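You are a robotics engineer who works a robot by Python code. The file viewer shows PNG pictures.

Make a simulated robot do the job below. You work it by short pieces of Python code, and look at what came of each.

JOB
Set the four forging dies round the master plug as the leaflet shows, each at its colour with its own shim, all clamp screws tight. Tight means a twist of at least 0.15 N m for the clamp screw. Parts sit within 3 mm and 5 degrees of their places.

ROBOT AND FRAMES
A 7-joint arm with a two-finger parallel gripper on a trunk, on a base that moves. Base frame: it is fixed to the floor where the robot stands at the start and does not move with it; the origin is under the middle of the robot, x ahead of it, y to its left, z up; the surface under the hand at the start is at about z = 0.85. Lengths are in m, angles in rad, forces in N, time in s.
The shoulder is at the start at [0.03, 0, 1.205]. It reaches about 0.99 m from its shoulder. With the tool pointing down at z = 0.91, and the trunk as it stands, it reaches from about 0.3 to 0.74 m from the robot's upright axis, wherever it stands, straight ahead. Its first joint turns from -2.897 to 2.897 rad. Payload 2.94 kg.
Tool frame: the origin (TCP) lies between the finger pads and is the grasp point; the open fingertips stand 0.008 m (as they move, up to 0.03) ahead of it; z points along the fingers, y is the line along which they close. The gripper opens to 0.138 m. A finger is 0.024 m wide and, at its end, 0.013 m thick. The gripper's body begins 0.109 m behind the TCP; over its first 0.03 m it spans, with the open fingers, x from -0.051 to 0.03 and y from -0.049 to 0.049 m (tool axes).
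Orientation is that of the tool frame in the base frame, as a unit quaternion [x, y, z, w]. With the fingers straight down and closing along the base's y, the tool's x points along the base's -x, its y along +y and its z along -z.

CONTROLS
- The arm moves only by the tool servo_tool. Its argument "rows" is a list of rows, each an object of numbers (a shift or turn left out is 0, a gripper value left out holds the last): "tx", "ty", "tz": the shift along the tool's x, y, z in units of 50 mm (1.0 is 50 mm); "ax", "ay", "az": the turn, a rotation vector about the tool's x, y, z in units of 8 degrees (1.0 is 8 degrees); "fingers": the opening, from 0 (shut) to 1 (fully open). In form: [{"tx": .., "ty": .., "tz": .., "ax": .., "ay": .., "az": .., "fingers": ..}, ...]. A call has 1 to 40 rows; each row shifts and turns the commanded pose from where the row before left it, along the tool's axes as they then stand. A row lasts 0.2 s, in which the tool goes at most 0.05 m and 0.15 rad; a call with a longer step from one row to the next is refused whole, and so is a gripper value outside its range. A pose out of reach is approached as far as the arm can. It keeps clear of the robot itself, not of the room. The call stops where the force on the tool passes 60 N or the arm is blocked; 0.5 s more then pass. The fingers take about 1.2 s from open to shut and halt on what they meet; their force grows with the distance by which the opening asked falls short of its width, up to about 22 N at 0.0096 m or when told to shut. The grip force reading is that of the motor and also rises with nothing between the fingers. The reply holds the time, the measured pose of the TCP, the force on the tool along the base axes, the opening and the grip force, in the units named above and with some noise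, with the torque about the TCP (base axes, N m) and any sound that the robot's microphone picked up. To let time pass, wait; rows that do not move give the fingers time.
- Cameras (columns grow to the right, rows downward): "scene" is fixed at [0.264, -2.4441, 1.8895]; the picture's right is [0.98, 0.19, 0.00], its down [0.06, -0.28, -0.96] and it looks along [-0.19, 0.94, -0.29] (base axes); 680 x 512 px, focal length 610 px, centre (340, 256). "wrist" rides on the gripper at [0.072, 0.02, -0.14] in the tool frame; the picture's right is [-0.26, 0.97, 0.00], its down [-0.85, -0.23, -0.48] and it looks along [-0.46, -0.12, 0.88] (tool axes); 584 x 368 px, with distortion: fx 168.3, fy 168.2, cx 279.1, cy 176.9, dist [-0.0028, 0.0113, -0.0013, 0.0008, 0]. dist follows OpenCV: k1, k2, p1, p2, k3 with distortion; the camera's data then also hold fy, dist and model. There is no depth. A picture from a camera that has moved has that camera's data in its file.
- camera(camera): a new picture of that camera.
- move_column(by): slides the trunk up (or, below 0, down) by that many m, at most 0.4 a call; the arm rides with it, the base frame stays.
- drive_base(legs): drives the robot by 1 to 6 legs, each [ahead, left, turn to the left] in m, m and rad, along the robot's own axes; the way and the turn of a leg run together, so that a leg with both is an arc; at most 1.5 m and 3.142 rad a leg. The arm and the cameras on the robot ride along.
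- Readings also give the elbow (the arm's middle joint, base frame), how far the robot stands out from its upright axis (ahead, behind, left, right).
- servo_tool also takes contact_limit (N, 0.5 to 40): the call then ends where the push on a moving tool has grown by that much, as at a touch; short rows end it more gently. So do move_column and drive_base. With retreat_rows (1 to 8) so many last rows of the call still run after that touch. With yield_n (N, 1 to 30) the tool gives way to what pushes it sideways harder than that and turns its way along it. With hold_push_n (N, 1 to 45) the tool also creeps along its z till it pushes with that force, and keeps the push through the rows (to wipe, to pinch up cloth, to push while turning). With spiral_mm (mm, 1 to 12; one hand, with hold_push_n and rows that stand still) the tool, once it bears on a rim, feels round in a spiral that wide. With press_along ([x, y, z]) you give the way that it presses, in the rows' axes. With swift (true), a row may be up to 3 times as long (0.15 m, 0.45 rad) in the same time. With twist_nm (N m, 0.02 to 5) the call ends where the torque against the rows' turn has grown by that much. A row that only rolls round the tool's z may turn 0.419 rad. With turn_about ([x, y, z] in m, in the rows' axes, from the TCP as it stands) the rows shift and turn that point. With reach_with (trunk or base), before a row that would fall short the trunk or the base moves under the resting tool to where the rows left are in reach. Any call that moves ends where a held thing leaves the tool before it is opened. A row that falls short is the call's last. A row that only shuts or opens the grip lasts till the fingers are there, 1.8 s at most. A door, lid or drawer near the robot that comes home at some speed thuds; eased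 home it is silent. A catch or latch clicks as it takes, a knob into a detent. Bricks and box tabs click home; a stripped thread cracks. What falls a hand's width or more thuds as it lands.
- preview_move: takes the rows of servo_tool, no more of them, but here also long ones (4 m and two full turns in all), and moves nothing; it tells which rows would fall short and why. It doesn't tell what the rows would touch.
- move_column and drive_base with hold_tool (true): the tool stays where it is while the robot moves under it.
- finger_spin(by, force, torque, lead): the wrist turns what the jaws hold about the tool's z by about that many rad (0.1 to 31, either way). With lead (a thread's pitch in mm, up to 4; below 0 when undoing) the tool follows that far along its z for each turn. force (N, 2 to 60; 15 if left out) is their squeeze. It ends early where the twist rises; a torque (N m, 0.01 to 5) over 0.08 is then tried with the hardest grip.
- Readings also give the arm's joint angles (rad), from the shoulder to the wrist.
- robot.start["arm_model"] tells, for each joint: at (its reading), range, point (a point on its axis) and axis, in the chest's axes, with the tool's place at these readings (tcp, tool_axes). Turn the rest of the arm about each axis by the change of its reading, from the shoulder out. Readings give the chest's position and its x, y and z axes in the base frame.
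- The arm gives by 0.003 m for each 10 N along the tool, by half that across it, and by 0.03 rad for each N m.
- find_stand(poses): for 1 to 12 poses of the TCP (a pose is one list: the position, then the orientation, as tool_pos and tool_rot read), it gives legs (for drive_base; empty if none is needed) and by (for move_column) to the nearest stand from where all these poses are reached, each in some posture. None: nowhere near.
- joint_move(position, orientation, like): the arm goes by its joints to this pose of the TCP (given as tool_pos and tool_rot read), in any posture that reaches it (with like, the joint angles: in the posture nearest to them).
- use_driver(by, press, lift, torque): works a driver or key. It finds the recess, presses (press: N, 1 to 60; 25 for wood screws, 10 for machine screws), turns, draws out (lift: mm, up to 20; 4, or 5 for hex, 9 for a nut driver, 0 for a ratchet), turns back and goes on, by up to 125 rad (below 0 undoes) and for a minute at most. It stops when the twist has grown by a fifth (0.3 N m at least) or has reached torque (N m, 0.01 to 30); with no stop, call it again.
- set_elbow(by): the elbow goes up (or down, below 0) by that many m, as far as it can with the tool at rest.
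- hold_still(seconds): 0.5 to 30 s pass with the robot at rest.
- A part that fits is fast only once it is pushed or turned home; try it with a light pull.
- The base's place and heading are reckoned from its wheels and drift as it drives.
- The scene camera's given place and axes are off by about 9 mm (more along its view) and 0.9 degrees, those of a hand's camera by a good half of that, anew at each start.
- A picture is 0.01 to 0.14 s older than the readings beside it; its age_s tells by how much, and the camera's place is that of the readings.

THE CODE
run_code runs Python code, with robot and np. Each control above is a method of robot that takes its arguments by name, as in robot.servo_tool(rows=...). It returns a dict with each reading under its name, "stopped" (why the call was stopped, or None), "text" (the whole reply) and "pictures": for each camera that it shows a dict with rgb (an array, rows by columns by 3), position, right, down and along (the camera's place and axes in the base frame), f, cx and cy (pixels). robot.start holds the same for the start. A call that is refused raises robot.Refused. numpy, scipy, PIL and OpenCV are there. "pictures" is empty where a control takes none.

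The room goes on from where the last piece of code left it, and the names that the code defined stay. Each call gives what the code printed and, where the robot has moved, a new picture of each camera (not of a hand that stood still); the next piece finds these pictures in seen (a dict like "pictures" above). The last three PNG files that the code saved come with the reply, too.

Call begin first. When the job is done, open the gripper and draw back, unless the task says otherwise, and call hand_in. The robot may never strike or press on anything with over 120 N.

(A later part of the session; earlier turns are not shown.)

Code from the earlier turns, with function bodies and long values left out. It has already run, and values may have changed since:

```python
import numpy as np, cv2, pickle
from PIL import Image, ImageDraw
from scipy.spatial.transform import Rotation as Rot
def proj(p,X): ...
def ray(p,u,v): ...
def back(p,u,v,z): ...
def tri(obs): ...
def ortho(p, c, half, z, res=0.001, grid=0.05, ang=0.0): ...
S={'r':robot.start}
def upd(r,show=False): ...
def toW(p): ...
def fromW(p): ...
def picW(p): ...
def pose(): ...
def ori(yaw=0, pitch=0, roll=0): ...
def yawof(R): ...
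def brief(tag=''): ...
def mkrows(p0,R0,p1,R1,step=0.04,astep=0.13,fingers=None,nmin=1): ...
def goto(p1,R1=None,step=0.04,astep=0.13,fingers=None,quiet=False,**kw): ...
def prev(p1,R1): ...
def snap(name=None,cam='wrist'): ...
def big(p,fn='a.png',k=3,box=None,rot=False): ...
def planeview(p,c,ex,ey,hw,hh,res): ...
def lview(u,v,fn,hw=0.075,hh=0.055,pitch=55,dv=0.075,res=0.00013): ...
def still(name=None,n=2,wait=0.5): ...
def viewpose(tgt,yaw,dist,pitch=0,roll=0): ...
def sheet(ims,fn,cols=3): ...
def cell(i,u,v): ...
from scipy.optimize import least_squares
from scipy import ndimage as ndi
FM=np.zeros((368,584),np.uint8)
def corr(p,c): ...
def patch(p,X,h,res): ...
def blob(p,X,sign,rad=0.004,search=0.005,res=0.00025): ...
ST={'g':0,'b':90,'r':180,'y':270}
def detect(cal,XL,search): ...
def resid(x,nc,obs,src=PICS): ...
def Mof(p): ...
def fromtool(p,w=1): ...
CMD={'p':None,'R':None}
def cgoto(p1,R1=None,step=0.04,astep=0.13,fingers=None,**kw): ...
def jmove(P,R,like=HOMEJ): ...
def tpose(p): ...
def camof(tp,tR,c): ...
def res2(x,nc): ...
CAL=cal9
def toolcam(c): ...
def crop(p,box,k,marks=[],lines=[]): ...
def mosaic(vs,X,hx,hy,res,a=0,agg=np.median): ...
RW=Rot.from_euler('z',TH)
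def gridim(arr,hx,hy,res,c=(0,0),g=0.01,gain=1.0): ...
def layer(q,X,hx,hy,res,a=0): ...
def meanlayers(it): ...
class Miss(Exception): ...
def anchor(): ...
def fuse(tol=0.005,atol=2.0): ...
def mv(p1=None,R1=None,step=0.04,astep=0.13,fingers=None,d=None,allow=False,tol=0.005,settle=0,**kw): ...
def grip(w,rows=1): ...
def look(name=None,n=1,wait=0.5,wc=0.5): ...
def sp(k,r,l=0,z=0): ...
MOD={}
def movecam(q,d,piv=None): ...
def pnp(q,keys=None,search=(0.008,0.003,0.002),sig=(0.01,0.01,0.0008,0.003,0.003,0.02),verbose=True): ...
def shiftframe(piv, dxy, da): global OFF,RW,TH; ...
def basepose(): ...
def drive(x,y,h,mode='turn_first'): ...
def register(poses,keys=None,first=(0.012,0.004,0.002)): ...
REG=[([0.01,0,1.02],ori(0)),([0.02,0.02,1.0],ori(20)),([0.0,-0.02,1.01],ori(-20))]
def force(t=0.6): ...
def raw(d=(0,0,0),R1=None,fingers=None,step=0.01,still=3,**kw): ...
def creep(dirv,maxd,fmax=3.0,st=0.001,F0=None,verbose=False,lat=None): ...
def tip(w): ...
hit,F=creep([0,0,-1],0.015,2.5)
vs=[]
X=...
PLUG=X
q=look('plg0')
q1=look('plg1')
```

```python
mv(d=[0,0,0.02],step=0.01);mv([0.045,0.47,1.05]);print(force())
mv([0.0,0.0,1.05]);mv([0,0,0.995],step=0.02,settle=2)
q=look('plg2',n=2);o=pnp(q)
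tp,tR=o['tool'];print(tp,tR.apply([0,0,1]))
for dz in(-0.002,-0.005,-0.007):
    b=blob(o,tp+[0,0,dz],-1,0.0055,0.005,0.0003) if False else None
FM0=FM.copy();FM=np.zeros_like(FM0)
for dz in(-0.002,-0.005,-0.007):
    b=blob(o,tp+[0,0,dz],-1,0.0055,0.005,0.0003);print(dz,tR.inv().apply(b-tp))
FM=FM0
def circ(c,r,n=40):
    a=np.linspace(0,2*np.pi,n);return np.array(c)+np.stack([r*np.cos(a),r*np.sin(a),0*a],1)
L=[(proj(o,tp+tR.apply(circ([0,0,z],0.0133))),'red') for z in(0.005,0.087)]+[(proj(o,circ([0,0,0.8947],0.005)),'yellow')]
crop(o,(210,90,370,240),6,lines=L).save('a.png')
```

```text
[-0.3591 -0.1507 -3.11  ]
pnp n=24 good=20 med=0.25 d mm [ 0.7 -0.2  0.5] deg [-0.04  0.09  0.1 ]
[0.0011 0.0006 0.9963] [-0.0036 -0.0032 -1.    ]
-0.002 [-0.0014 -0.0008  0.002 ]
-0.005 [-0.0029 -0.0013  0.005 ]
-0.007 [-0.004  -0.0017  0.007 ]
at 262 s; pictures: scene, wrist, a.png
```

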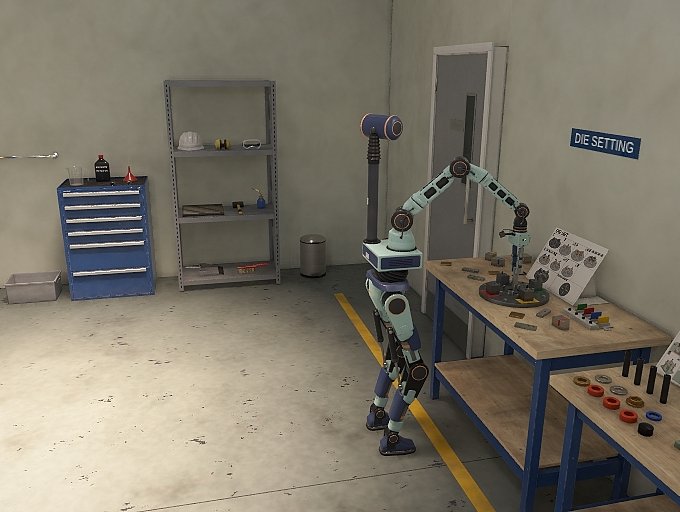

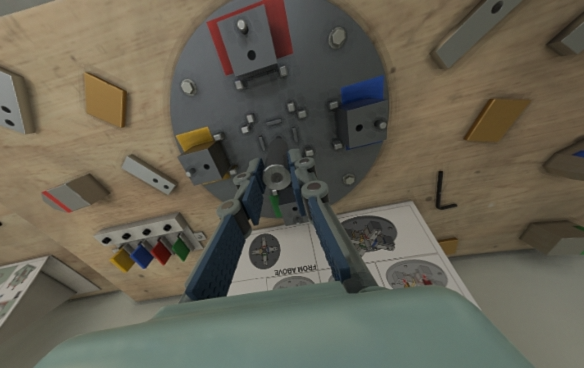

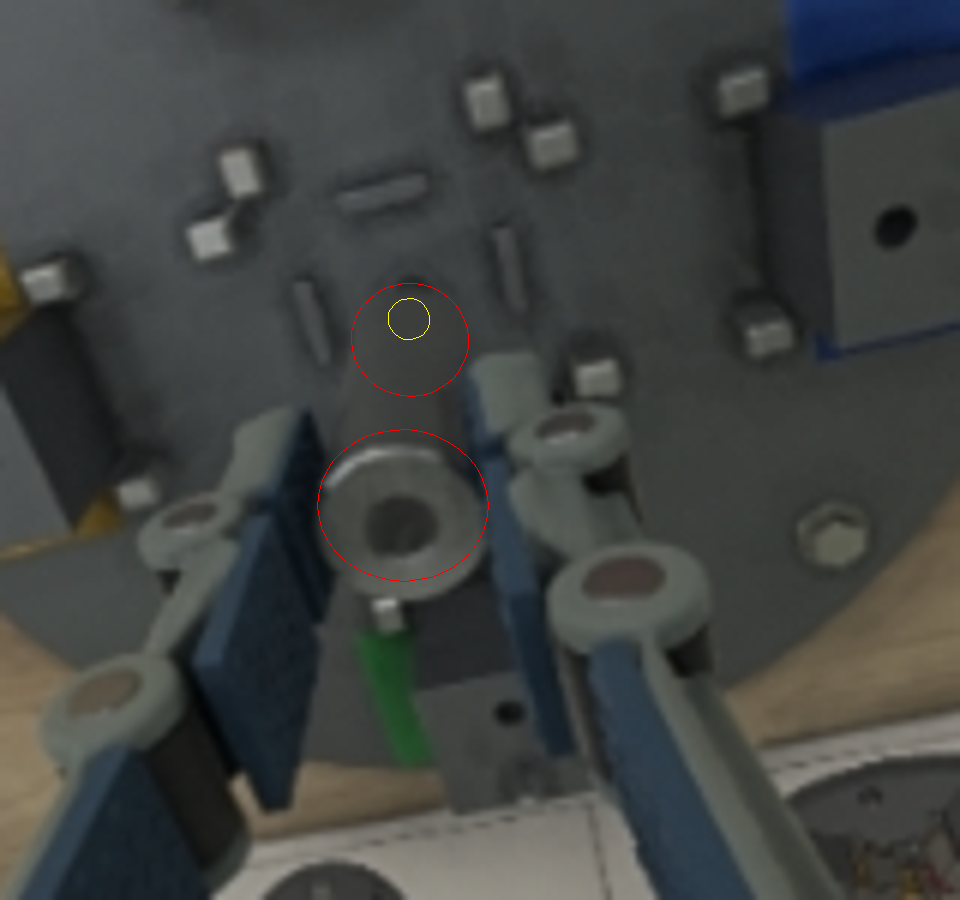

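```python
raw([-0.001,0,-0.008]);F0=force(1.0);print(F0,CMD['p'])
hit,F=creep([0,0,-1],0.012,2.5,F0=F0,verbose=True)
```

```text
[ 0.1032 -0.0157 -3.02  ] [-0.0008  0.0002  0.9872]
    [ -0.8   0.2 986.2] [ 0.1  0.  -0.3]
    [ -0.8   0.2 985.2] [-0.1  0.1 -0.2]
    [ -0.8   0.2 984.2] [0.1 0.1 0. ]
    [ -0.8   0.2 983.2] [-0.2 -0.1 -0.2]
    [ -0.8   0.2 982.2] [-0.1  0.1 -0.2]
    [ -0.8   0.2 981.2] [-0.  -0.4 -0. ]
    [ -0.8   0.2 980.2] [-0.3  0.2 -0. ]
    [ -0.8   0.2 979.2] [ 0.1 -0.1 -0.2]
    [ -0.8   0.2 978.2] [-0.2  0.9  0.1]
    [ -0.8   0.2 977.2] [0.4 1.5 2.3]
    [ -0.8   0.2 976.2] [0.3 2.4 3. ]
at 276 s; pictures: scene, wrist
```

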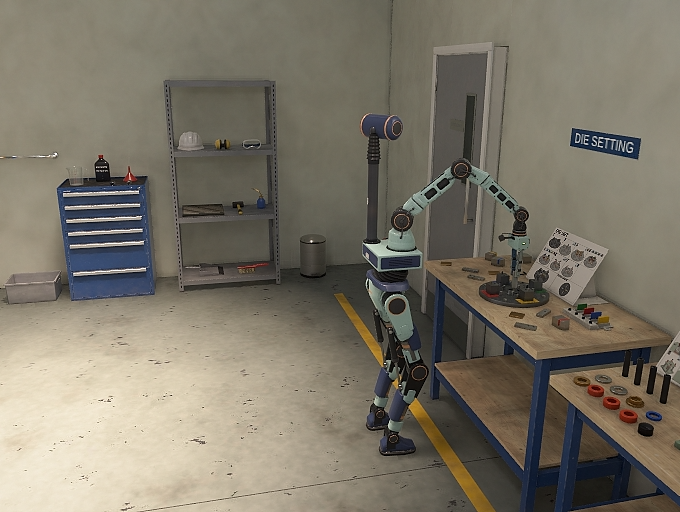

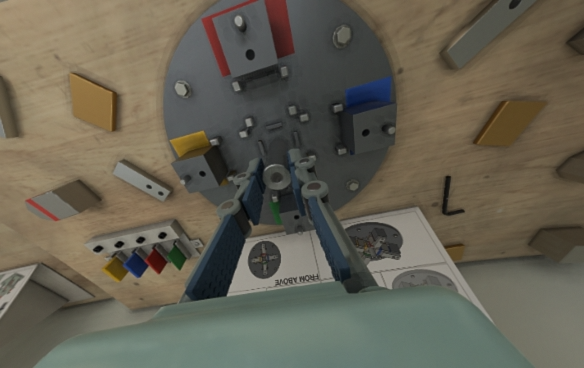

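```python
def insert(zend,F0,fmax=5.0,st=0.001,gain=0.0003,dead=0.5,maxlat=0.004,verbose=True,nstuck=3,fast=None,mask=(1,1)):
    p0=CMD['p'].copy();F=force(0.6)-F0;stuck=0
    for it in range(80):
        fl=F[:2]*np.array(mask);m=np.linalg.norm(fl);d=np.zeros(3)
        if m>dead:d[:2]=fl/m*min(gain*m,0.0008)
        if F[2]<fmax:
            if CMD['p'][2]<=zend+1e-6:return 'end',F
            h=fast if (fast and m<dead*1.5 and F[2]<0.8 and it>0) else st
            d[2]=-min(h,CMD['p'][2]-zend)
        else:
            stuck+=1
            if stuck>nstuck or m<=dead:return 'stuck',F
        if np.linalg.norm((CMD['p']+d-p0)[:2])>maxlat:return 'lat',F
        F=raw(d,still=4)-F0
        if verbose:print('   ',np.round(CMD['p']*1000,1),np.round(F,1))
    return 'iter',F
print(insert(0.951,F0,fmax=6,fast=0.002))
```

```text
[ -0.8   0.9 975.2] [-0.   1.4 -0.2]
    [ -0.8   1.3 974.2] [-0.1  0.8 -0.3]
    [ -0.9   1.5 973.2] [-0.2  0.5 -0.2]
    [ -0.9   1.7 971.2] [-0.   0.5  0.1]
    [ -0.9   1.7 969.2] [-0.2 -0.2 -0.5]
    [ -0.9   1.7 967.2] [-0.   0.3 -0.2]
    [ -0.9   1.7 965.2] [ 0.2 -0.1 -0.2]
    [ -0.9   1.7 963.2] [-0.1  0.1 -0. ]
    [ -0.9   1.7 961.2] [0.  0.2 0.1]
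    [ -0.9   1.7 959.2] [-0.4 -0.9  0.1]
    [ -1.1   1.4 958.2] [-0.4 -0.6 -0.3]
    [ -1.2   1.2 957.2] [-0.1 -0.  -0. ]
    [ -1.2   1.2 955.2] [-0.3  0.2  1.6]
    [ -1.2   1.2 954.2] [0.4 0.1 3.2]
    [ -1.2   1.2 953.2] [-0.2  0.1  5.3]
    [ -1.2   1.2 952.2] [-0.   0.3  7.6]
('stuck', array([-0.038 ,  0.3168,  7.59  ]))
at 294 s; pictures: scene, wrist
```

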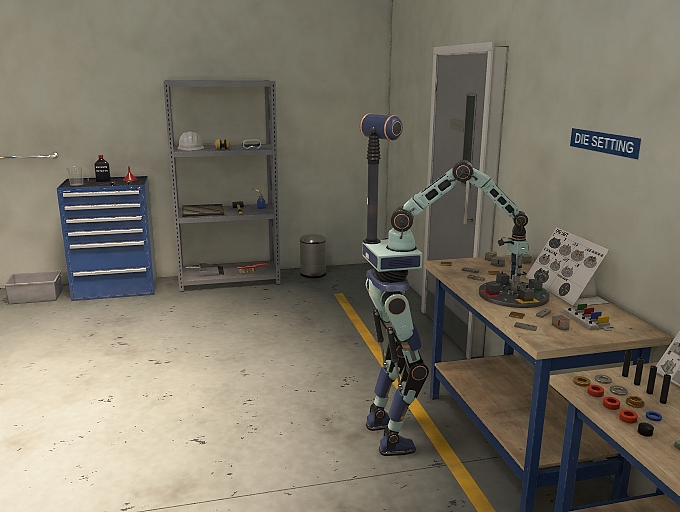

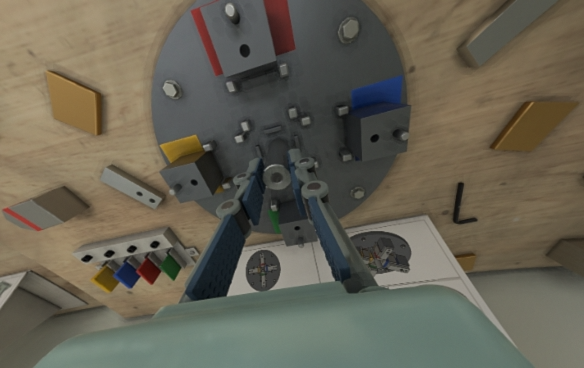

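```python
raw([0,0,0.002]);grip(0.045,2);mv(d=[0,0,0.05],step=0.02);mv([0,0,1.04],fingers=1)
def polyW(poly,x):
    c,s=np.cos(x[2]),np.sin(x[2]);P=np.asarray(poly);return np.stack([x[0]+c*P[:,0]-s*P[:,1],x[1]+s*P[:,0]+c*P[:,1]],1)
def rect(L,W): return np.array([[L/2,W/2],[-L/2,W/2],[-L/2,-W/2],[L/2,-W/2]])
def edgeobs(q,V,z,search,mask=None,edges=None,res=0.0002,margin=0.12):
    mask=FM if mask is None else mask
    out=[];img=q['rgb'].astype(np.float32);t=np.arange(-search,search+res/2,res)
    for i in (edges if edges is not None else range(len(V))):
        a,b=V[i],V[(i+1)%len(V)];L=np.linalg.norm(b-a);e=(b-a)/L;n=np.array([e[1],-e[0]])
        ns=max(1,int(L*(1-2*margin)/0.006))
        for j in range(ns):
            s=(margin+(1-2*margin)*(j+np.linspace(0,1,9))/ns)*L
            G=a+s[:,None,None]*e+t[None,:,None]*n
            uv=proj(q,np.dstack([G,np.full(G.shape[:2],z)])).astype(np.float32)
            if uv[...,0].min()<1 or uv[...,0].max()>582 or uv[...,1].min()<1 or uv[...,1].max()>366:continue
            if cv2.remap(mask,uv[...,0],uv[...,1],cv2.INTER_NEAREST).any():continue
            pr=cv2.remap(img,uv[...,0],uv[...,1],cv2.INTER_CUBIC).mean(0)
            g=np.linalg.norm(ndi.gaussian_filter1d(pr,2.0,axis=0,order=1,mode='nearest'),axis=1)
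            # first strong edge from the inside
            pk=[k for k in range(2,len(g)-2) if g[k]>=g[k-1] and g[k]>g[k+1] and g[k]>0.55*g.max() and g[k]>0.9]
            if not pk:continue
            k=pk[0];dk=0.5*(g[k-1]-g[k+1])/(g[k-1]-2*g[k]+g[k+1])
            out.append((i,a+s.mean()*e+(t[k]+dk*res)*n))
    return out
def fitpoly(views,shape,x0,z,free=3,searches=(0.006,0.003,0.002),mask=None,edges=None,verbose=True):
    x=np.array(x0,float)
    for sr in searches:
        V=polyW(shape(x),x);ob=[o for q in views for o in edgeobs(q,V,z,sr,mask,edges)]
        I=np.array([o[0] for o in ob]);Pt=np.array([o[1] for o in ob])
        def f(y):
            xx=np.r_[y,x[free:]];V=polyW(shape(xx),xx);E=np.roll(V,-1,0)-V;E/=np.linalg.norm(E,axis=1)[:,None]
            d=Pt-V[I];return np.r_[(d[:,0]*E[I,1]-d[:,1]*E[I,0])*1000,(y-x[:free])*5]
        s=least_squares(f,x[:free],loss='cauchy',f_scale=0.4,x_scale=1e-3);x[:free]=s.x
    if verbose:print('fit',np.round(x[:2]*1000,1),'ang %.1f'%np.degrees(x[2]),np.round(x[3:]*1000,1),'n',np.bincount(I),'med %.2f'%np.median(abs(s.fun)))
    return x
RECT=lambda x:rect(x[3],x[4])
def showfit(views,shape,x,z,h=0.05,res=0.00025,gain=1.3,extra=None):
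    ims=[]
    for q in views:
        im=gridim(np.array(ortho(q,x[:2],h,z,res,grid=0)),h,h,res,x[:2],gain=gain);d=ImageDraw.Draw(im)
        for V,col in [(polyW(shape(x),x),'red')]+(extra or []):
            d.line([((h-(v[1]-x[1]))/res-.5,(h-(v[0]-x[0]))/res-.5) for v in list(V)+[V[0]]],fill=col)
        ims.append(im)
    return ims
mv([0.05,0.2,1.04]);vs=[]
for P,y in [([0.07,0.32,0.96],0),([0.07,0.32,0.95],-60),([0.07,0.32,0.95],50)]:
    mv(P,ori(y));vs.append(look())
for z in(0.852,0.855,0.858):
    x=fitpoly(vs,RECT,[0.067,0.322,np.radians(-17),0.058,0.046],z,5)
sheet(showfit(vs,RECT,x,0.855)+[crop(q,(220,60,340,180),3) for q in vs],'a.png')
```

```text
fit [ 65.1 321.9] ang -19.4 [59.8 47.7] n [21 18 21 18] med 0.40
fit [ 64.8 322.3] ang -19.4 [59.1 46.9] n [21 15 21 15] med 0.28
fit [ 64.6 322.8] ang -19.3 [58.3 46.8] n [21 15 21 15] med 0.21
at 308 s; pictures: scene, wrist, a.png
```

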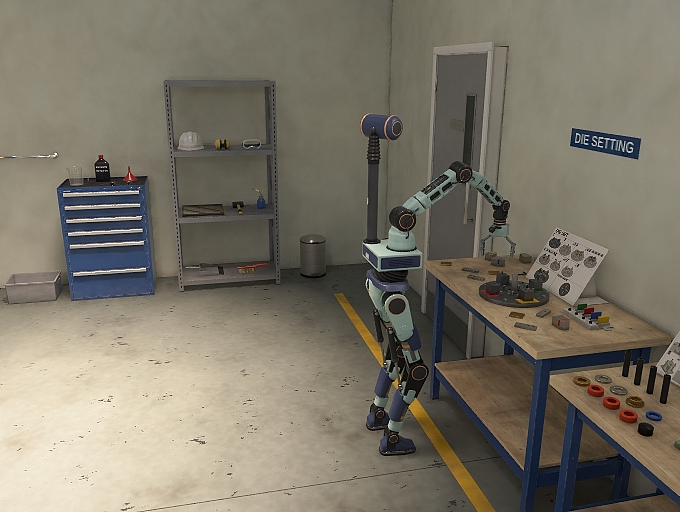

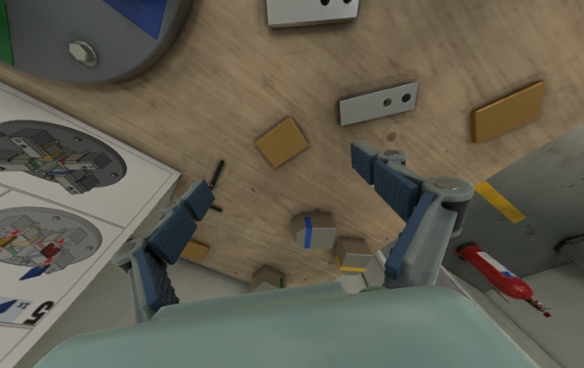

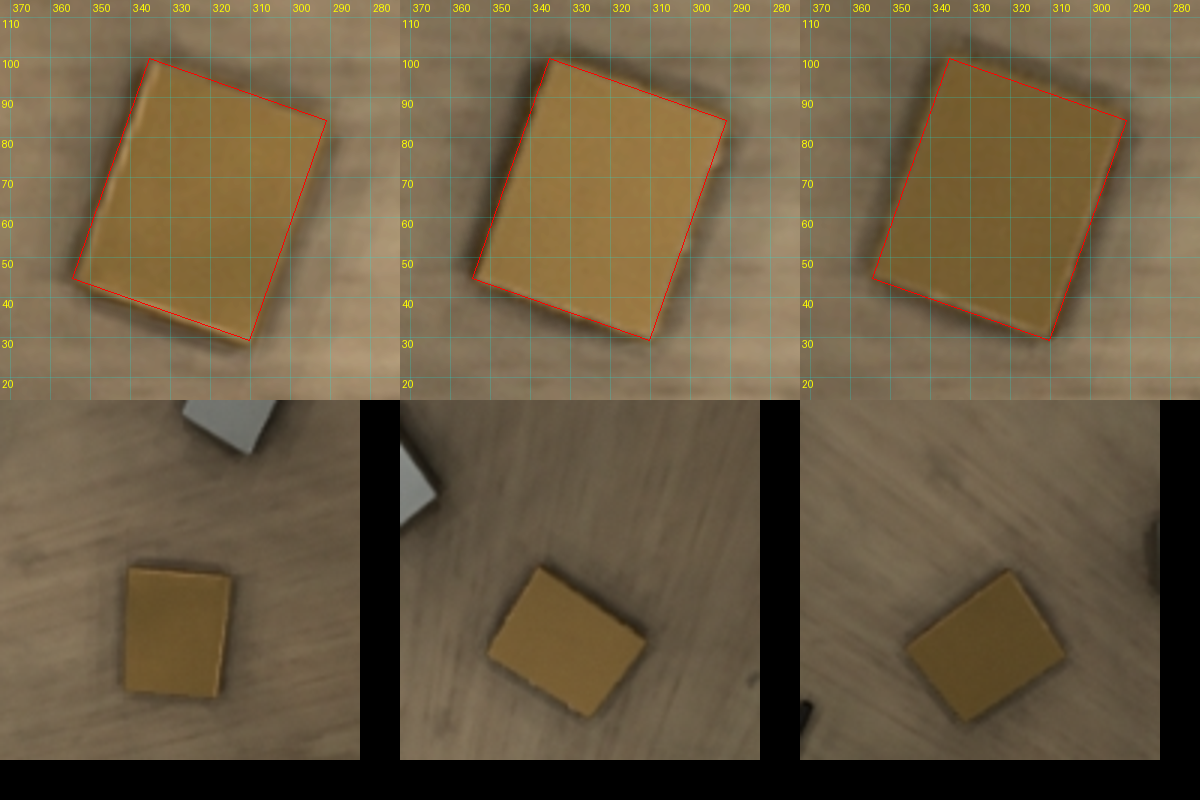

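```python
def ev(a): return np.array([np.cos(np.radians(a)),np.sin(np.radians(a)),0])
xp=x.copy()
mv([xp[0],xp[1],0.93],ori(-19.4),fingers=0,settle=4);mv([xp[0],xp[1],0.889],step=0.02)
hit,F=creep([0,0,-1],0.012,2.5);print('pad top',hit,F,CMD['p'][2]+F[2]*0.0003-tip(0))
mv([xp[0],xp[1],0.91]);grip(0.066)
P=np.r_[xp[:2],0]+0.003*ev(-19.4)
mv(P+[0,0,0.90]);mv(P+[0,0,0.8812],step=0.008,settle=2);F0=force();q=look();brief()
grip(0.052);grip(0.0,3);brief();print(force()-F0)
q1=look()
sheet([crop(q,(210,110,370,260),5),crop(q1,(210,110,370,260),5)],'a.png',2)
```

```text
pad top True [-1.4294 -0.728   2.79  ] 0.8558287504289166
 t=325 pos [0.066  0.3229 0.8836] z [-0.002  0.001 -1.   ] yaw=-19.3 F [ 0.1 -0.6 -0.7] M [ 0.    0.01 -0.01] op 0.0656 gf 0.1 stop None
 t=327 pos [0.0659 0.3228 0.8836] z [-0.002  0.001 -1.   ] yaw=-19.3 F [0.5 0.3 0.3] M [ 0.02  0.01 -0.01] op 0.0482 gf 21.7 stop None
[ 0.108 -0.029 -0.59 ]
at 329 s; pictures: scene, wrist, a.png
```

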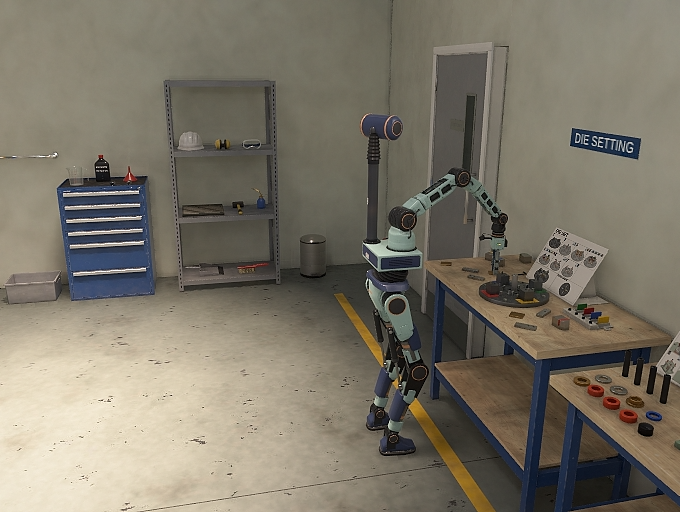

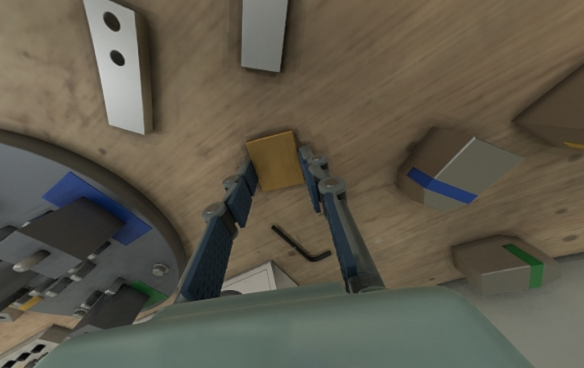

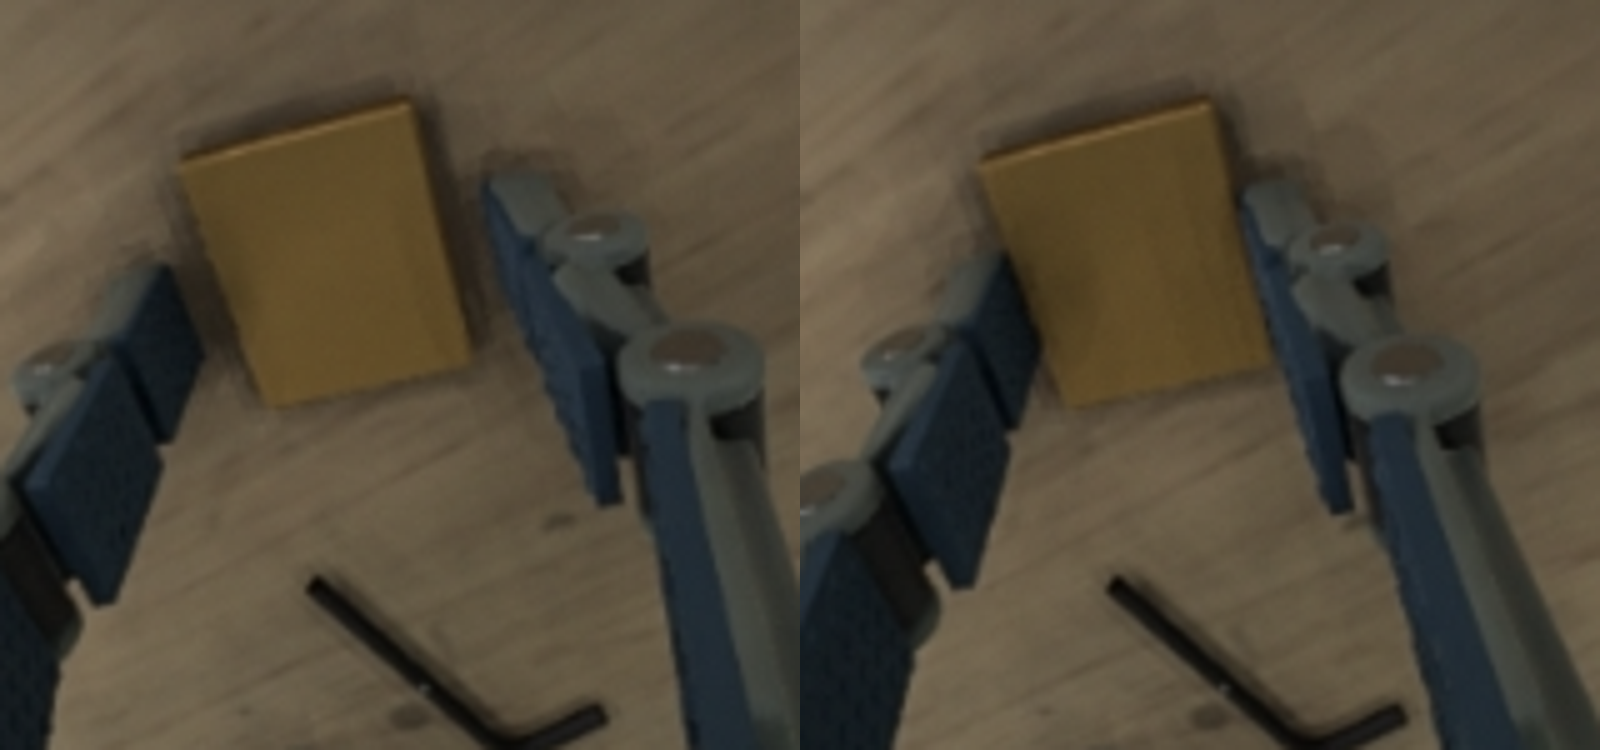

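```python
print(tpose(snap())[0],CMD['p'])
NOM=np.zeros_like(FM)
def handview(q):
    h=camof(np.zeros(3),ori(0),CAL);h['rgb']=q['rgb'];return h
def fmask(w):
    # silhouette of the fingers and the palm for opening w
    m=np.zeros_like(FM);h=handview({'rgb':None});t=tip(w)
    for s in(1,-1):
        for z0,z1,y0,y1,hx in((-t,-t+0.03,0.0,0.014,0.013),(-t+0.022,-t+0.065,0.0,0.024,0.016),(-t+0.06,0.109,-0.004 if w>0.04 else 0.0,0.03,0.017)):
            B=np.array([[x,s*(w/2+y),z] for x in(-hx,hx) for y in(y0,y1) for z in(z0,z1)])
            cv2.fillConvexPoly(m,cv2.convexHull(np.round(proj(h,B)).astype(np.int32)),1)
    cv2.fillPoly(m,[np.array([(160,303),(345,279),(450,282),(584,368),(20,368),(70,325)])],1)
    return m
def withmask(m,f,*a,**k):
    global FM
    old=FM;FM=m
    try:return f(*a,**k)
    finally:FM=old
mv(d=[0,0,0.02],step=0.01);mv(d=[0,0,0.10]);print(force())
h=handview(look(n=2));m=fmask(0.048)
for z in(-0.024,-0.026,-0.028):
    xh=fitpoly([h],RECT,[-0.003,0,0,0.06,0.048],z,5,mask=NOM)
xh=fitpoly([h],RECT,[-0.003,0,0,0.06,0.048],-0.026,5,mask=NOM)
ims=showfit([h],RECT,xh,-0.026,h=0.04,res=0.00012)
mv(sp('b',0.0625,0,1.02),ori(90));mv(sp('b',0.0625,0,0.965),step=0.02,settle=2)
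q=look(n=2);o=withmask(m,pnp,q,[k for k in MOD if k!='pin'])
im=o['rgb'].copy();im[m>0]//=2
Image.fromarray(im).resize((1168,736)).save('b.png');sheet(ims,'a.png',1)
```

```text
[0.0661 0.322  0.8833] [0.0672 0.322  0.8815]
[-0.0371  0.0618 -1.96  ]
fit [-1.7 -0.8] ang 0.0 [57.5 46.1] n [7 5 7 5] med 0.05
fit [-0.9 -1.1] ang 0.0 [58.3 46.7] n [7 5 7 5] med 0.05
fit [-0.  -1.4] ang 0.0 [59.  47.2] n [7 5 7 5] med 0.06
fit [-0.9 -1.1] ang 0.0 [58.3 46.7] n [7 5 7 5] med 0.05
pnp n=15 good=14 med=0.22 d mm [-0.2 -1.   0.4] deg [ 0.06  0.03 -0.04]
at 337 s; pictures: scene, wrist, b.png, a.png
```

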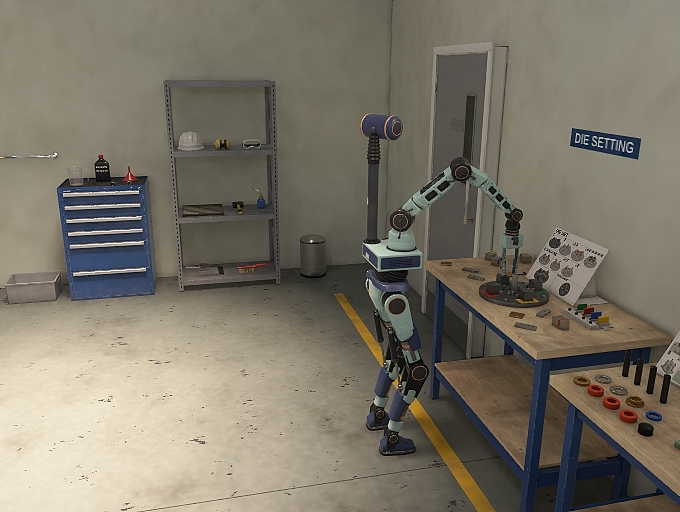

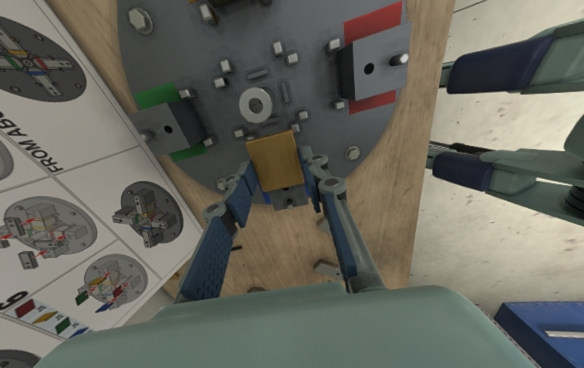

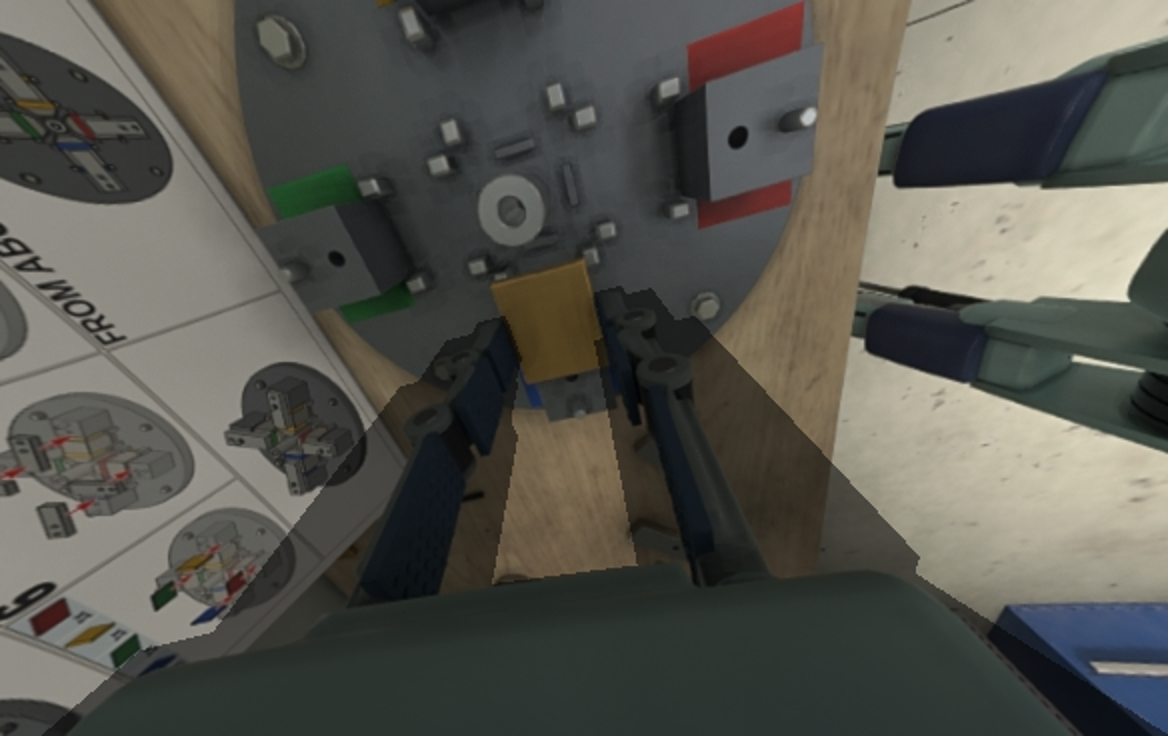

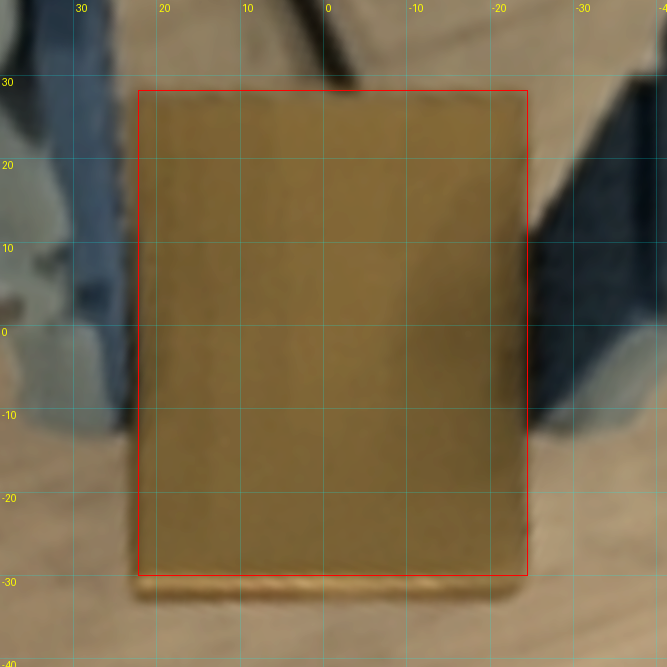

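```python
def adopt(o,w=1.0):
    # take the tool pose found from the plate marks as the present one
    tp,tR=o['tool'];CMD['p']=CMD['p']+w*(tp-CMD['p'])*np.array([1,1,1]);dy=(tR*CMD['R'].inv()).as_rotvec()
    CMD['R']=Rot.from_rotvec(w*dy*np.array([0.5,0.5,1]))*CMD['R']
def rto(P,R=None,**k): return raw(np.array(P)-CMD['p'],R,**k)
adopt(o)
rto(sp('b',0.058,0.0008,0.96),ori(90));F0=force(1.0)
print(rto(sp('b',0.058,0.0008,0.945),step=0.004)-F0);print(rto(sp('b',0.058,0.0008,0.93),step=0.005)-F0)
hit,F=creep(ev(90),0.006,1.0,st=0.0005,F0=F0,verbose=True);print(hit)
```

```text
[-0.127  -0.1279  0.47  ]
[-0.0509 -0.1308  0.02  ]
    [ -0.8  58.5 930. ] [-0.2  0.1 -0.1]
    [ -0.8  59.  930. ] [-0.1  0.4  0.2]
    [ -0.8  59.5 930. ] [-0.   0.2  0.1]
    [ -0.8  60.  930. ] [ 0.2 -0.   0.2]
    [ -0.8  60.5 930. ] [0.  0.4 0. ]
    [ -0.8  61.  930. ] [-0.1 -0.  -0.2]
    [ -0.8  61.5 930. ] [ 0.1  0.1 -0.1]
    [ -0.8  62.  930. ] [-0.1  0.4  0.2]
    [ -0.8  62.5 930. ] [-0.4  0.1  0.5]
    [ -0.8  63.  930. ] [-0.1  0.2  0. ]
    [ -0.8  63.5 930. ] [-0.3 -1.9  0.1]
True
at 354 s; pictures: scene, wrist
```

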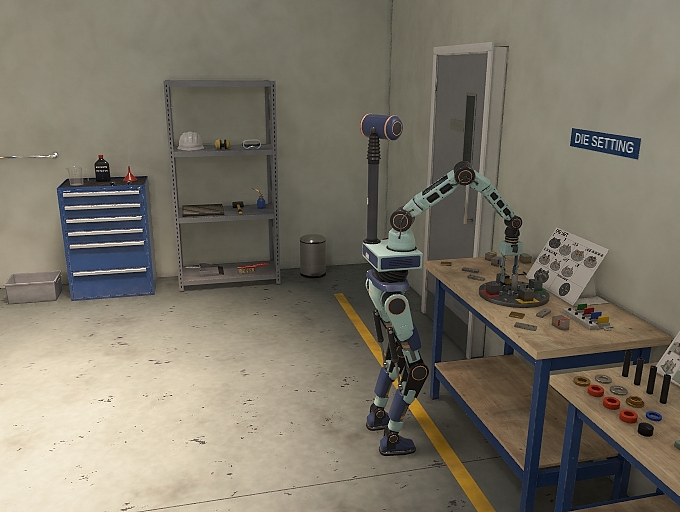

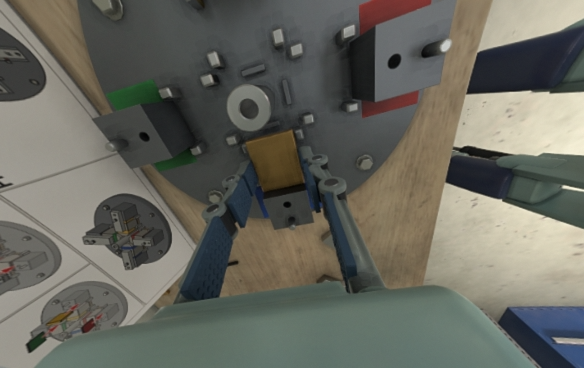

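```python
NP=[k for k in MOD if k!='pin']
def where(w=None,keys=None,n=2,verbose=True,search=(0.004,0.002)):
    q=look(n=n,wc=0);o=withmask(fmask(S['r']['opening']) if S['r']['opening']<0.12 else FM,pnp,q,keys or KEYS,search=search,verbose=False)
    tp,tR=o['tool']
    if verbose:print('where: good',o['good'],'true',np.round(tp*1000,1),'read',np.round(q['tool'][0]*1000,1),'cmd',np.round(CMD['p']*1000,1),'yaw %.2f'%yawof(tR),'z',np.round(tR.apply([0,0,1]),4))
    return o
KEYS=NP
o=where()
raw(ev(90)*-0.001);o=where();print(force()-F0)
tp,tR=o['tool']
def box3(q,P,col):return (proj(q,np.array(list(P)+[P[0]])),col)
ims=[gridim(layer(o,sp('b',0.06,0,z),0.045,0.045,0.00012,90)[...,:3],0.045,0.045,0.00012,(0.06,0),gain=1.5) for z in(0.8883,tp[2]-0.0274)]
sheet(ims,'a.png',2)
```

```text
where: good 12 true [  0.4  62.9 929. ] read [  0.9  63.3 928.4] cmd [ -0.8  63.5 930. ] yaw 89.99 z [-0.0002 -0.0026 -1.    ]
where: good 14 true [  0.5  62.9 928.3] read [ -0.1  63.3 927.7] cmd [ -0.8  62.5 930. ] yaw 89.97 z [ 0.0005 -0.0016 -1.    ]
[-0.2097  0.1879 -0.2   ]
at 356 s; pictures: scene, wrist, a.png
```

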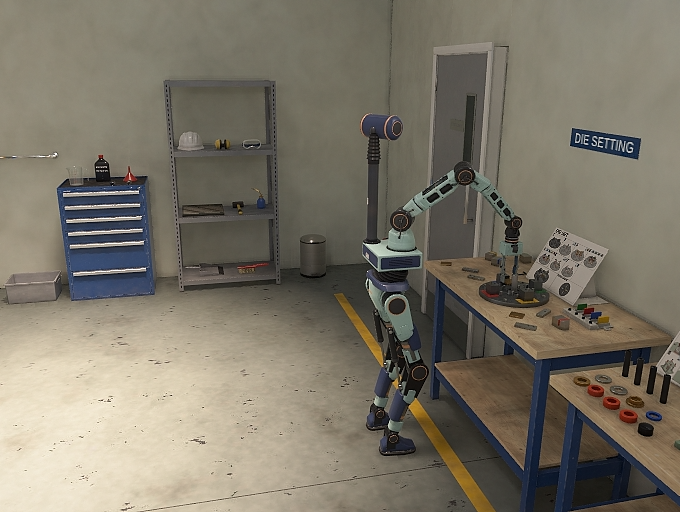

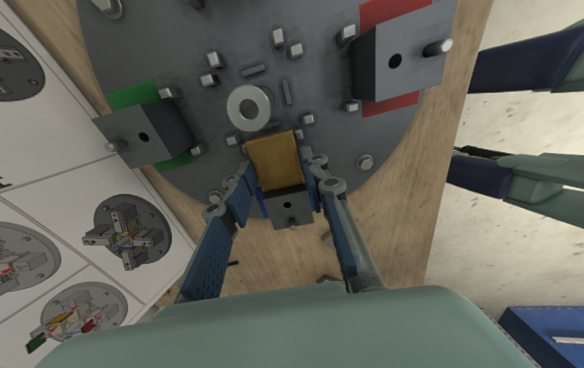

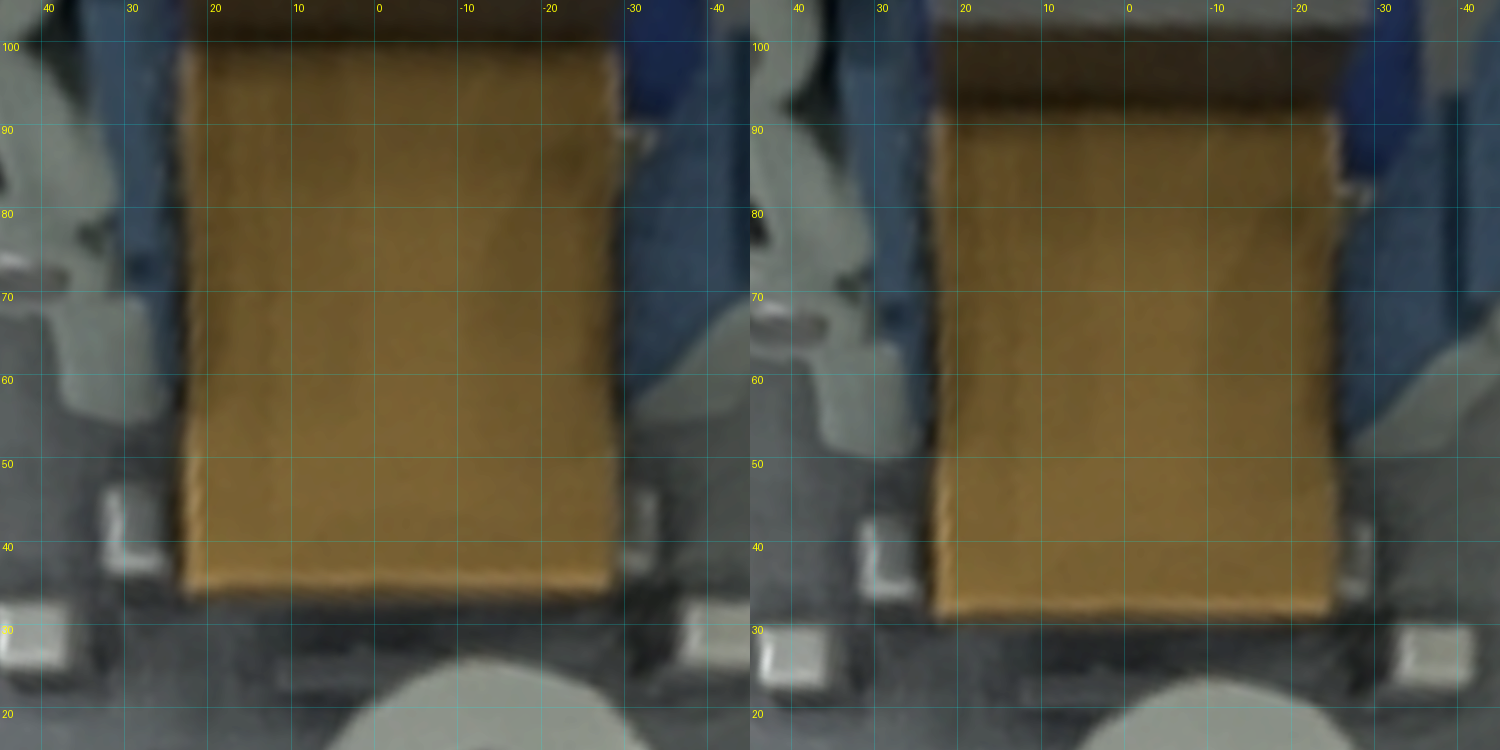

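```python
def servo(P,R=None,tol=0.0004,its=5,z=True,gain=0.9,keys=None):
    P=np.array(P,float)
    for i in range(its):
        o=where(keys=keys)
        if o['good']<5:raise Miss('few marks')
        tp,tR=o['tool'];e=P-tp
        if not z or abs(e[2])<0.001:e[2]=0
        da=0 if R is None else (R*tR.inv()).as_rotvec()[2]
        if np.linalg.norm(e[:2])<tol and e[2]==0 and abs(da)<0.005:break
        if i<its-1:raw(e*gain,Rot.from_euler('z',da if abs(da)>0.003 else 0)*CMD['R'])
    return o
o=servo(sp('b',0.062,0.0008,0.926),ori(90))
F0=force(1.0)
print(insert(0.897,F0,fmax=3.5,fast=0.002));o=where()
```

```text
where: good 14 true [  0.5  62.8 928.4] read [ -0.1  63.3 927.8] cmd [ -0.8  62.5 930. ] yaw 89.95 z [ 0.0003 -0.0013 -1.    ]
where: good 13 true [ -0.6  62.  926.7] read [ -1.   62.  926.2] cmd [ -1.9  61.8 927.9] yaw 89.95 z [ 0.0004 -0.002  -1.    ]
    [ -1.9  61.8 926.9] [-0.4  0.2 -0.3]
    [ -1.9  61.8 924.9] [ 0.1  0.  -0.3]
    [ -1.9  61.8 922.9] [0.1 0.1 0.2]
    [ -1.9  61.8 920.9] [-0.1  0.1  0.3]
    [ -1.9  61.8 918.9] [ 1.3 -0.2  0.1]
    [ -1.6  61.7 917.9] [ 0.9 -0.1  0.1]
    [ -1.3  61.7 916.9] [0.1 0.2 0.5]
    [ -1.3  61.7 914.9] [ 0.3  0.  -0.1]
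    [ -1.3  61.7 912.9] [-0.   0.1  0.1]
    [ -1.3  61.7 910.9] [-0.   0.3  0.2]
    [ -1.3  61.7 908.9] [ 0.3  0.  -0. ]
    [ -1.3  61.7 906.9] [0.1 0.2 0.1]
    [ -1.3  61.7 904.9] [0.2 0.2 0.3]
    [ -1.3  61.7 902.9] [ 2.  -0.1  1.8]
    [ -0.7  61.6 901.9] [ 0.8 -0.   4.7]
    [ -0.5  61.6 901.9] [0.5 0.1 4.7]
('stuck', array([0.4543, 0.0946, 4.72  ]))
where: good 12 true [ -0.5  61.9 902.6] read [ -0.7  62.2 902.6] cmd [ -0.5  61.6 901.9] yaw 89.99 z [-0.001  -0.0001 -1.    ]
at 378 s; pictures: scene, wrist
```

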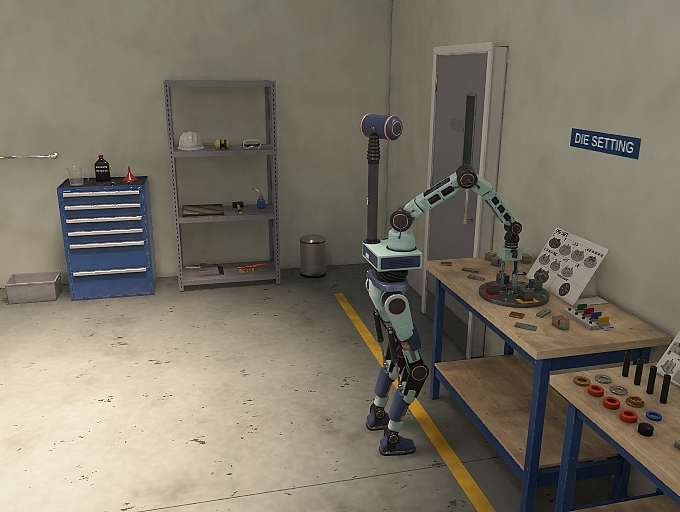

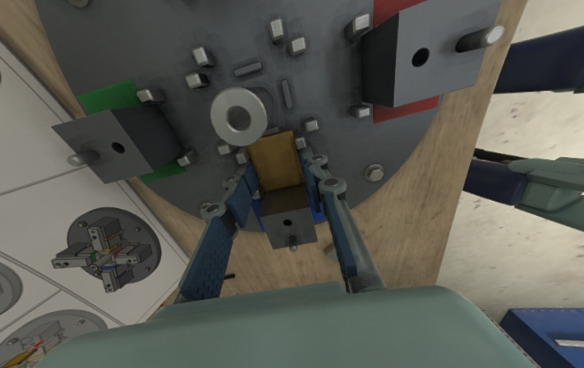

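```python
raw([0,0,0.001]);grip(0.060,2);anchor();mv(d=[0,0,0.07],step=0.02);mv(d=[0,0,0.0],fingers=1,settle=4)
def stview(k,z,vs,hx=0.05,hy=0.045,res=0.00016,r=0.06,gain=1.5):
    return [gridim(layer(o,sp(k,r,0,z),hx,hy,res,ST[k])[...,:3],hx,hy,res,(r,0),gain=gain) for o in vs]
vs=[where()]
mv(sp('b',0.05,0,0.98),ori(0));vs.append(where())
mv(sp('b',0.06,0.04,0.99),ori(0));vs.append(where())
sheet(stview('b',0.874,vs),'a.png')
```

```text
where: good 19 true [ -1.3  61.7 971.4] read [ -1.2  61.9 971.5] cmd [ -0.3  62.1 971. ] yaw 90.01 z [-0.0013  0.0004 -1.    ]
where: good 21 true [  1.   50.4 981.5] read [  0.1  51.2 981.9] cmd [  0.1  50.5 980.7] yaw 0.09 z [ 0.0023  0.0008 -1.    ]
where: good 21 true [-38.8  61.1 989.2] read [-38.9  61.4 988.7] cmd [-39.8  60.3 989.6] yaw 0.08 z [ 0.0016  0.001  -1.    ]
at 388 s; pictures: scene, wrist, a.png
```

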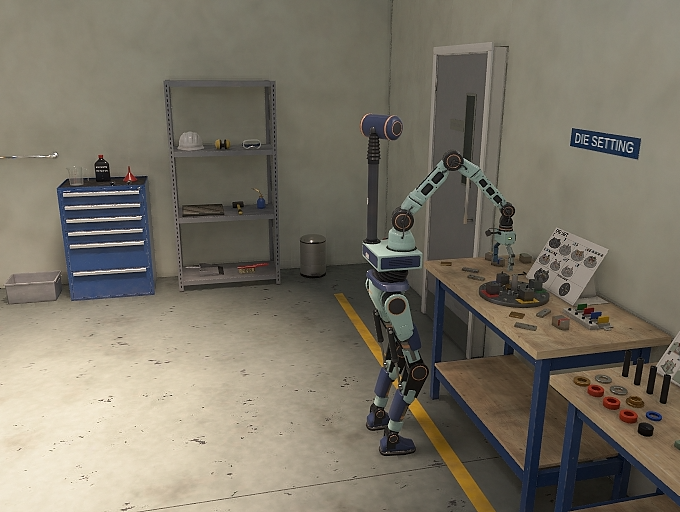

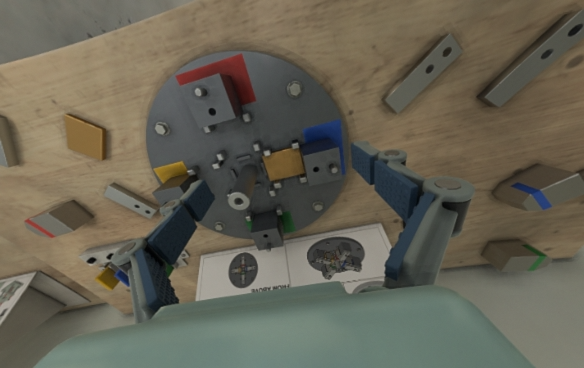

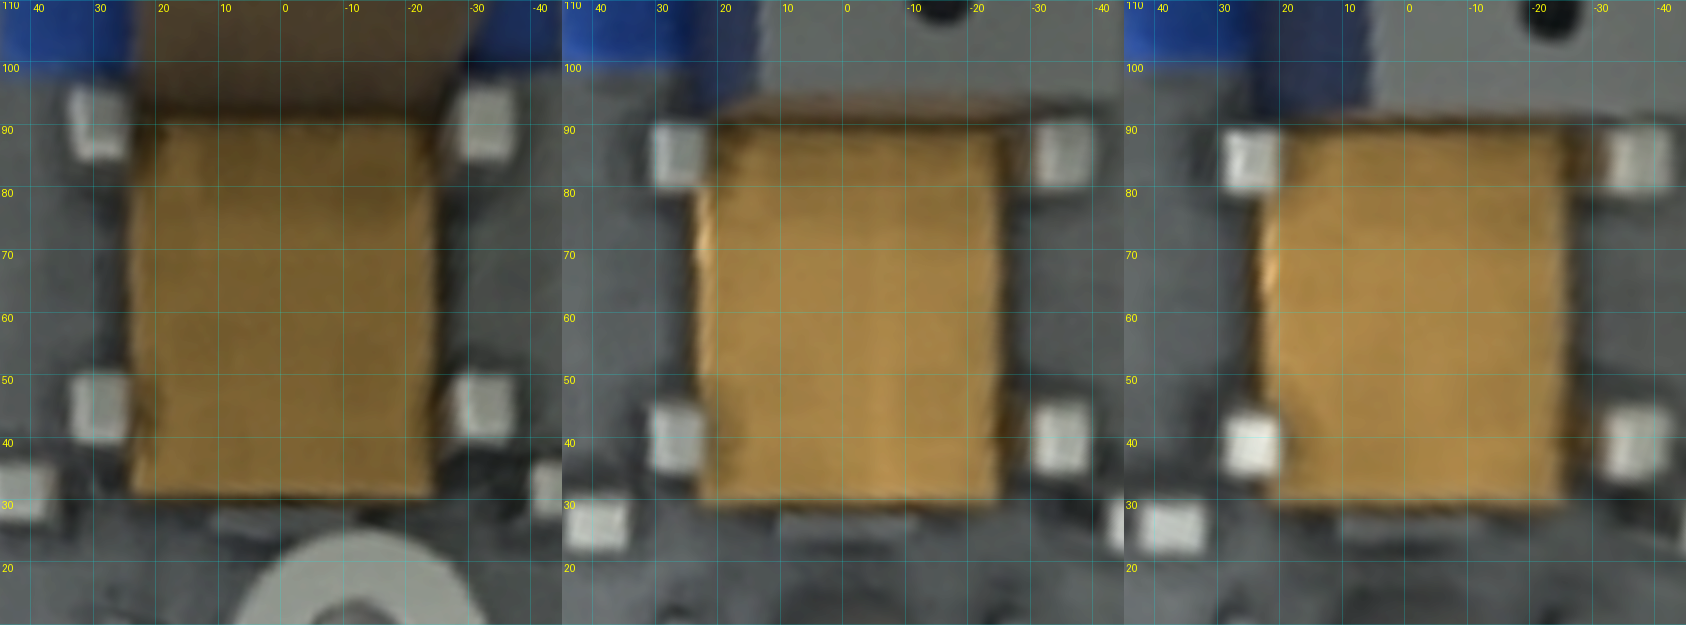

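```python
def zread():
    return tpose(snap())[0]
def ztouch(zstart,maxd=0.012,f=1.5):
    mv([CMD['p'][0],CMD['p'][1],zstart],step=0.012,settle=1)
    hit,F=creep([0,0,-1],maxd,f)
    return hit,F
def pick_pad(c,a,yaws=(0,45,-45),z=0.95):
    vs=[]
    for dy in yaws:
        mv([c[0],c[1],z],ori(a+dy),fingers=1);vs.append(look())
    x=fitpoly(vs,RECT,[c[0],c[1],np.radians(a),0.059,0.047],0.856,3,searches=(0.012,0.006,0.003,0.002))
    x=fitpoly(vs,RECT,x,0.856,5,searches=(0.002,))
    sheet(showfit(vs,RECT,x,0.856),'a.png')
    assert abs(x[3]-0.059)<0.002 and abs(x[4]-0.047)<0.002
    a=np.degrees(x[2]);P=np.r_[x[:2],0]+0.0035*ev(a)
    mv(P+[0,0,0.91],ori(a),fingers=0.064/0.1384,settle=3)
    hit,F=ztouch(0.884);print('table',hit,F,CMD['p'],zread())
    assert hit and CMD['p'][2]<0.882
    F0=raw([0,0,0.0016+F[2]*0.0003]);grip(0.052);grip(0.0,3);brief();print(force()-F0);zg=zread()[2];print('zgrip',zg)
    assert abs(S['r']['opening']-0.048)<0.002
    anchor();mv(d=[0,0,0.02],step=0.01);mv(d=[0,0,0.06],settle=1)
    return inhand_pad(0.856-zg)
def inhand_pad(z):
    h=handview(look(n=2));xh=fitpoly([h],RECT,[-0.003,0,0,0.059,0.047],z,5,mask=NOM)
    sheet(showfit([h],RECT,xh,z,h=0.04,res=0.00016),'b.png',1);return xh,z
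mv([-0.05,0.2,1.03]);mv([-0.12,0.53,1.03],ori(0))
xh,zh=pick_pad([-0.123,0.53],-27)
```

```text
fit [-123.5  531.1] ang -24.9 [59. 47.] n [21 15 21 15] med 0.31
fit [-123.4  531. ] ang -24.9 [58.5 46.5] n [21 15 21 15] med 0.19
table True [-0.0178 -1.9059  4.55  ] [-0.1201  0.5296  0.8772] [-0.1205  0.5284  0.8788]
 t=415 pos [-0.1197  0.5285  0.8801] z [-0.003 -0.001 -1.   ] yaw=-24.9 F [-0.9 -0.9  0.3] M [-0.    0.01 -0.01] op 0.0479 gf 22.1 stop None
[0.1423 0.2535 0.23  ]
zgrip 0.8794978368807694
fit [-3.1 -1.4] ang -0.2 [56.6 45.7] n [7 5 7 5] med 0.07
at 418 s; pictures: scene, wrist, a.png, b.png
```

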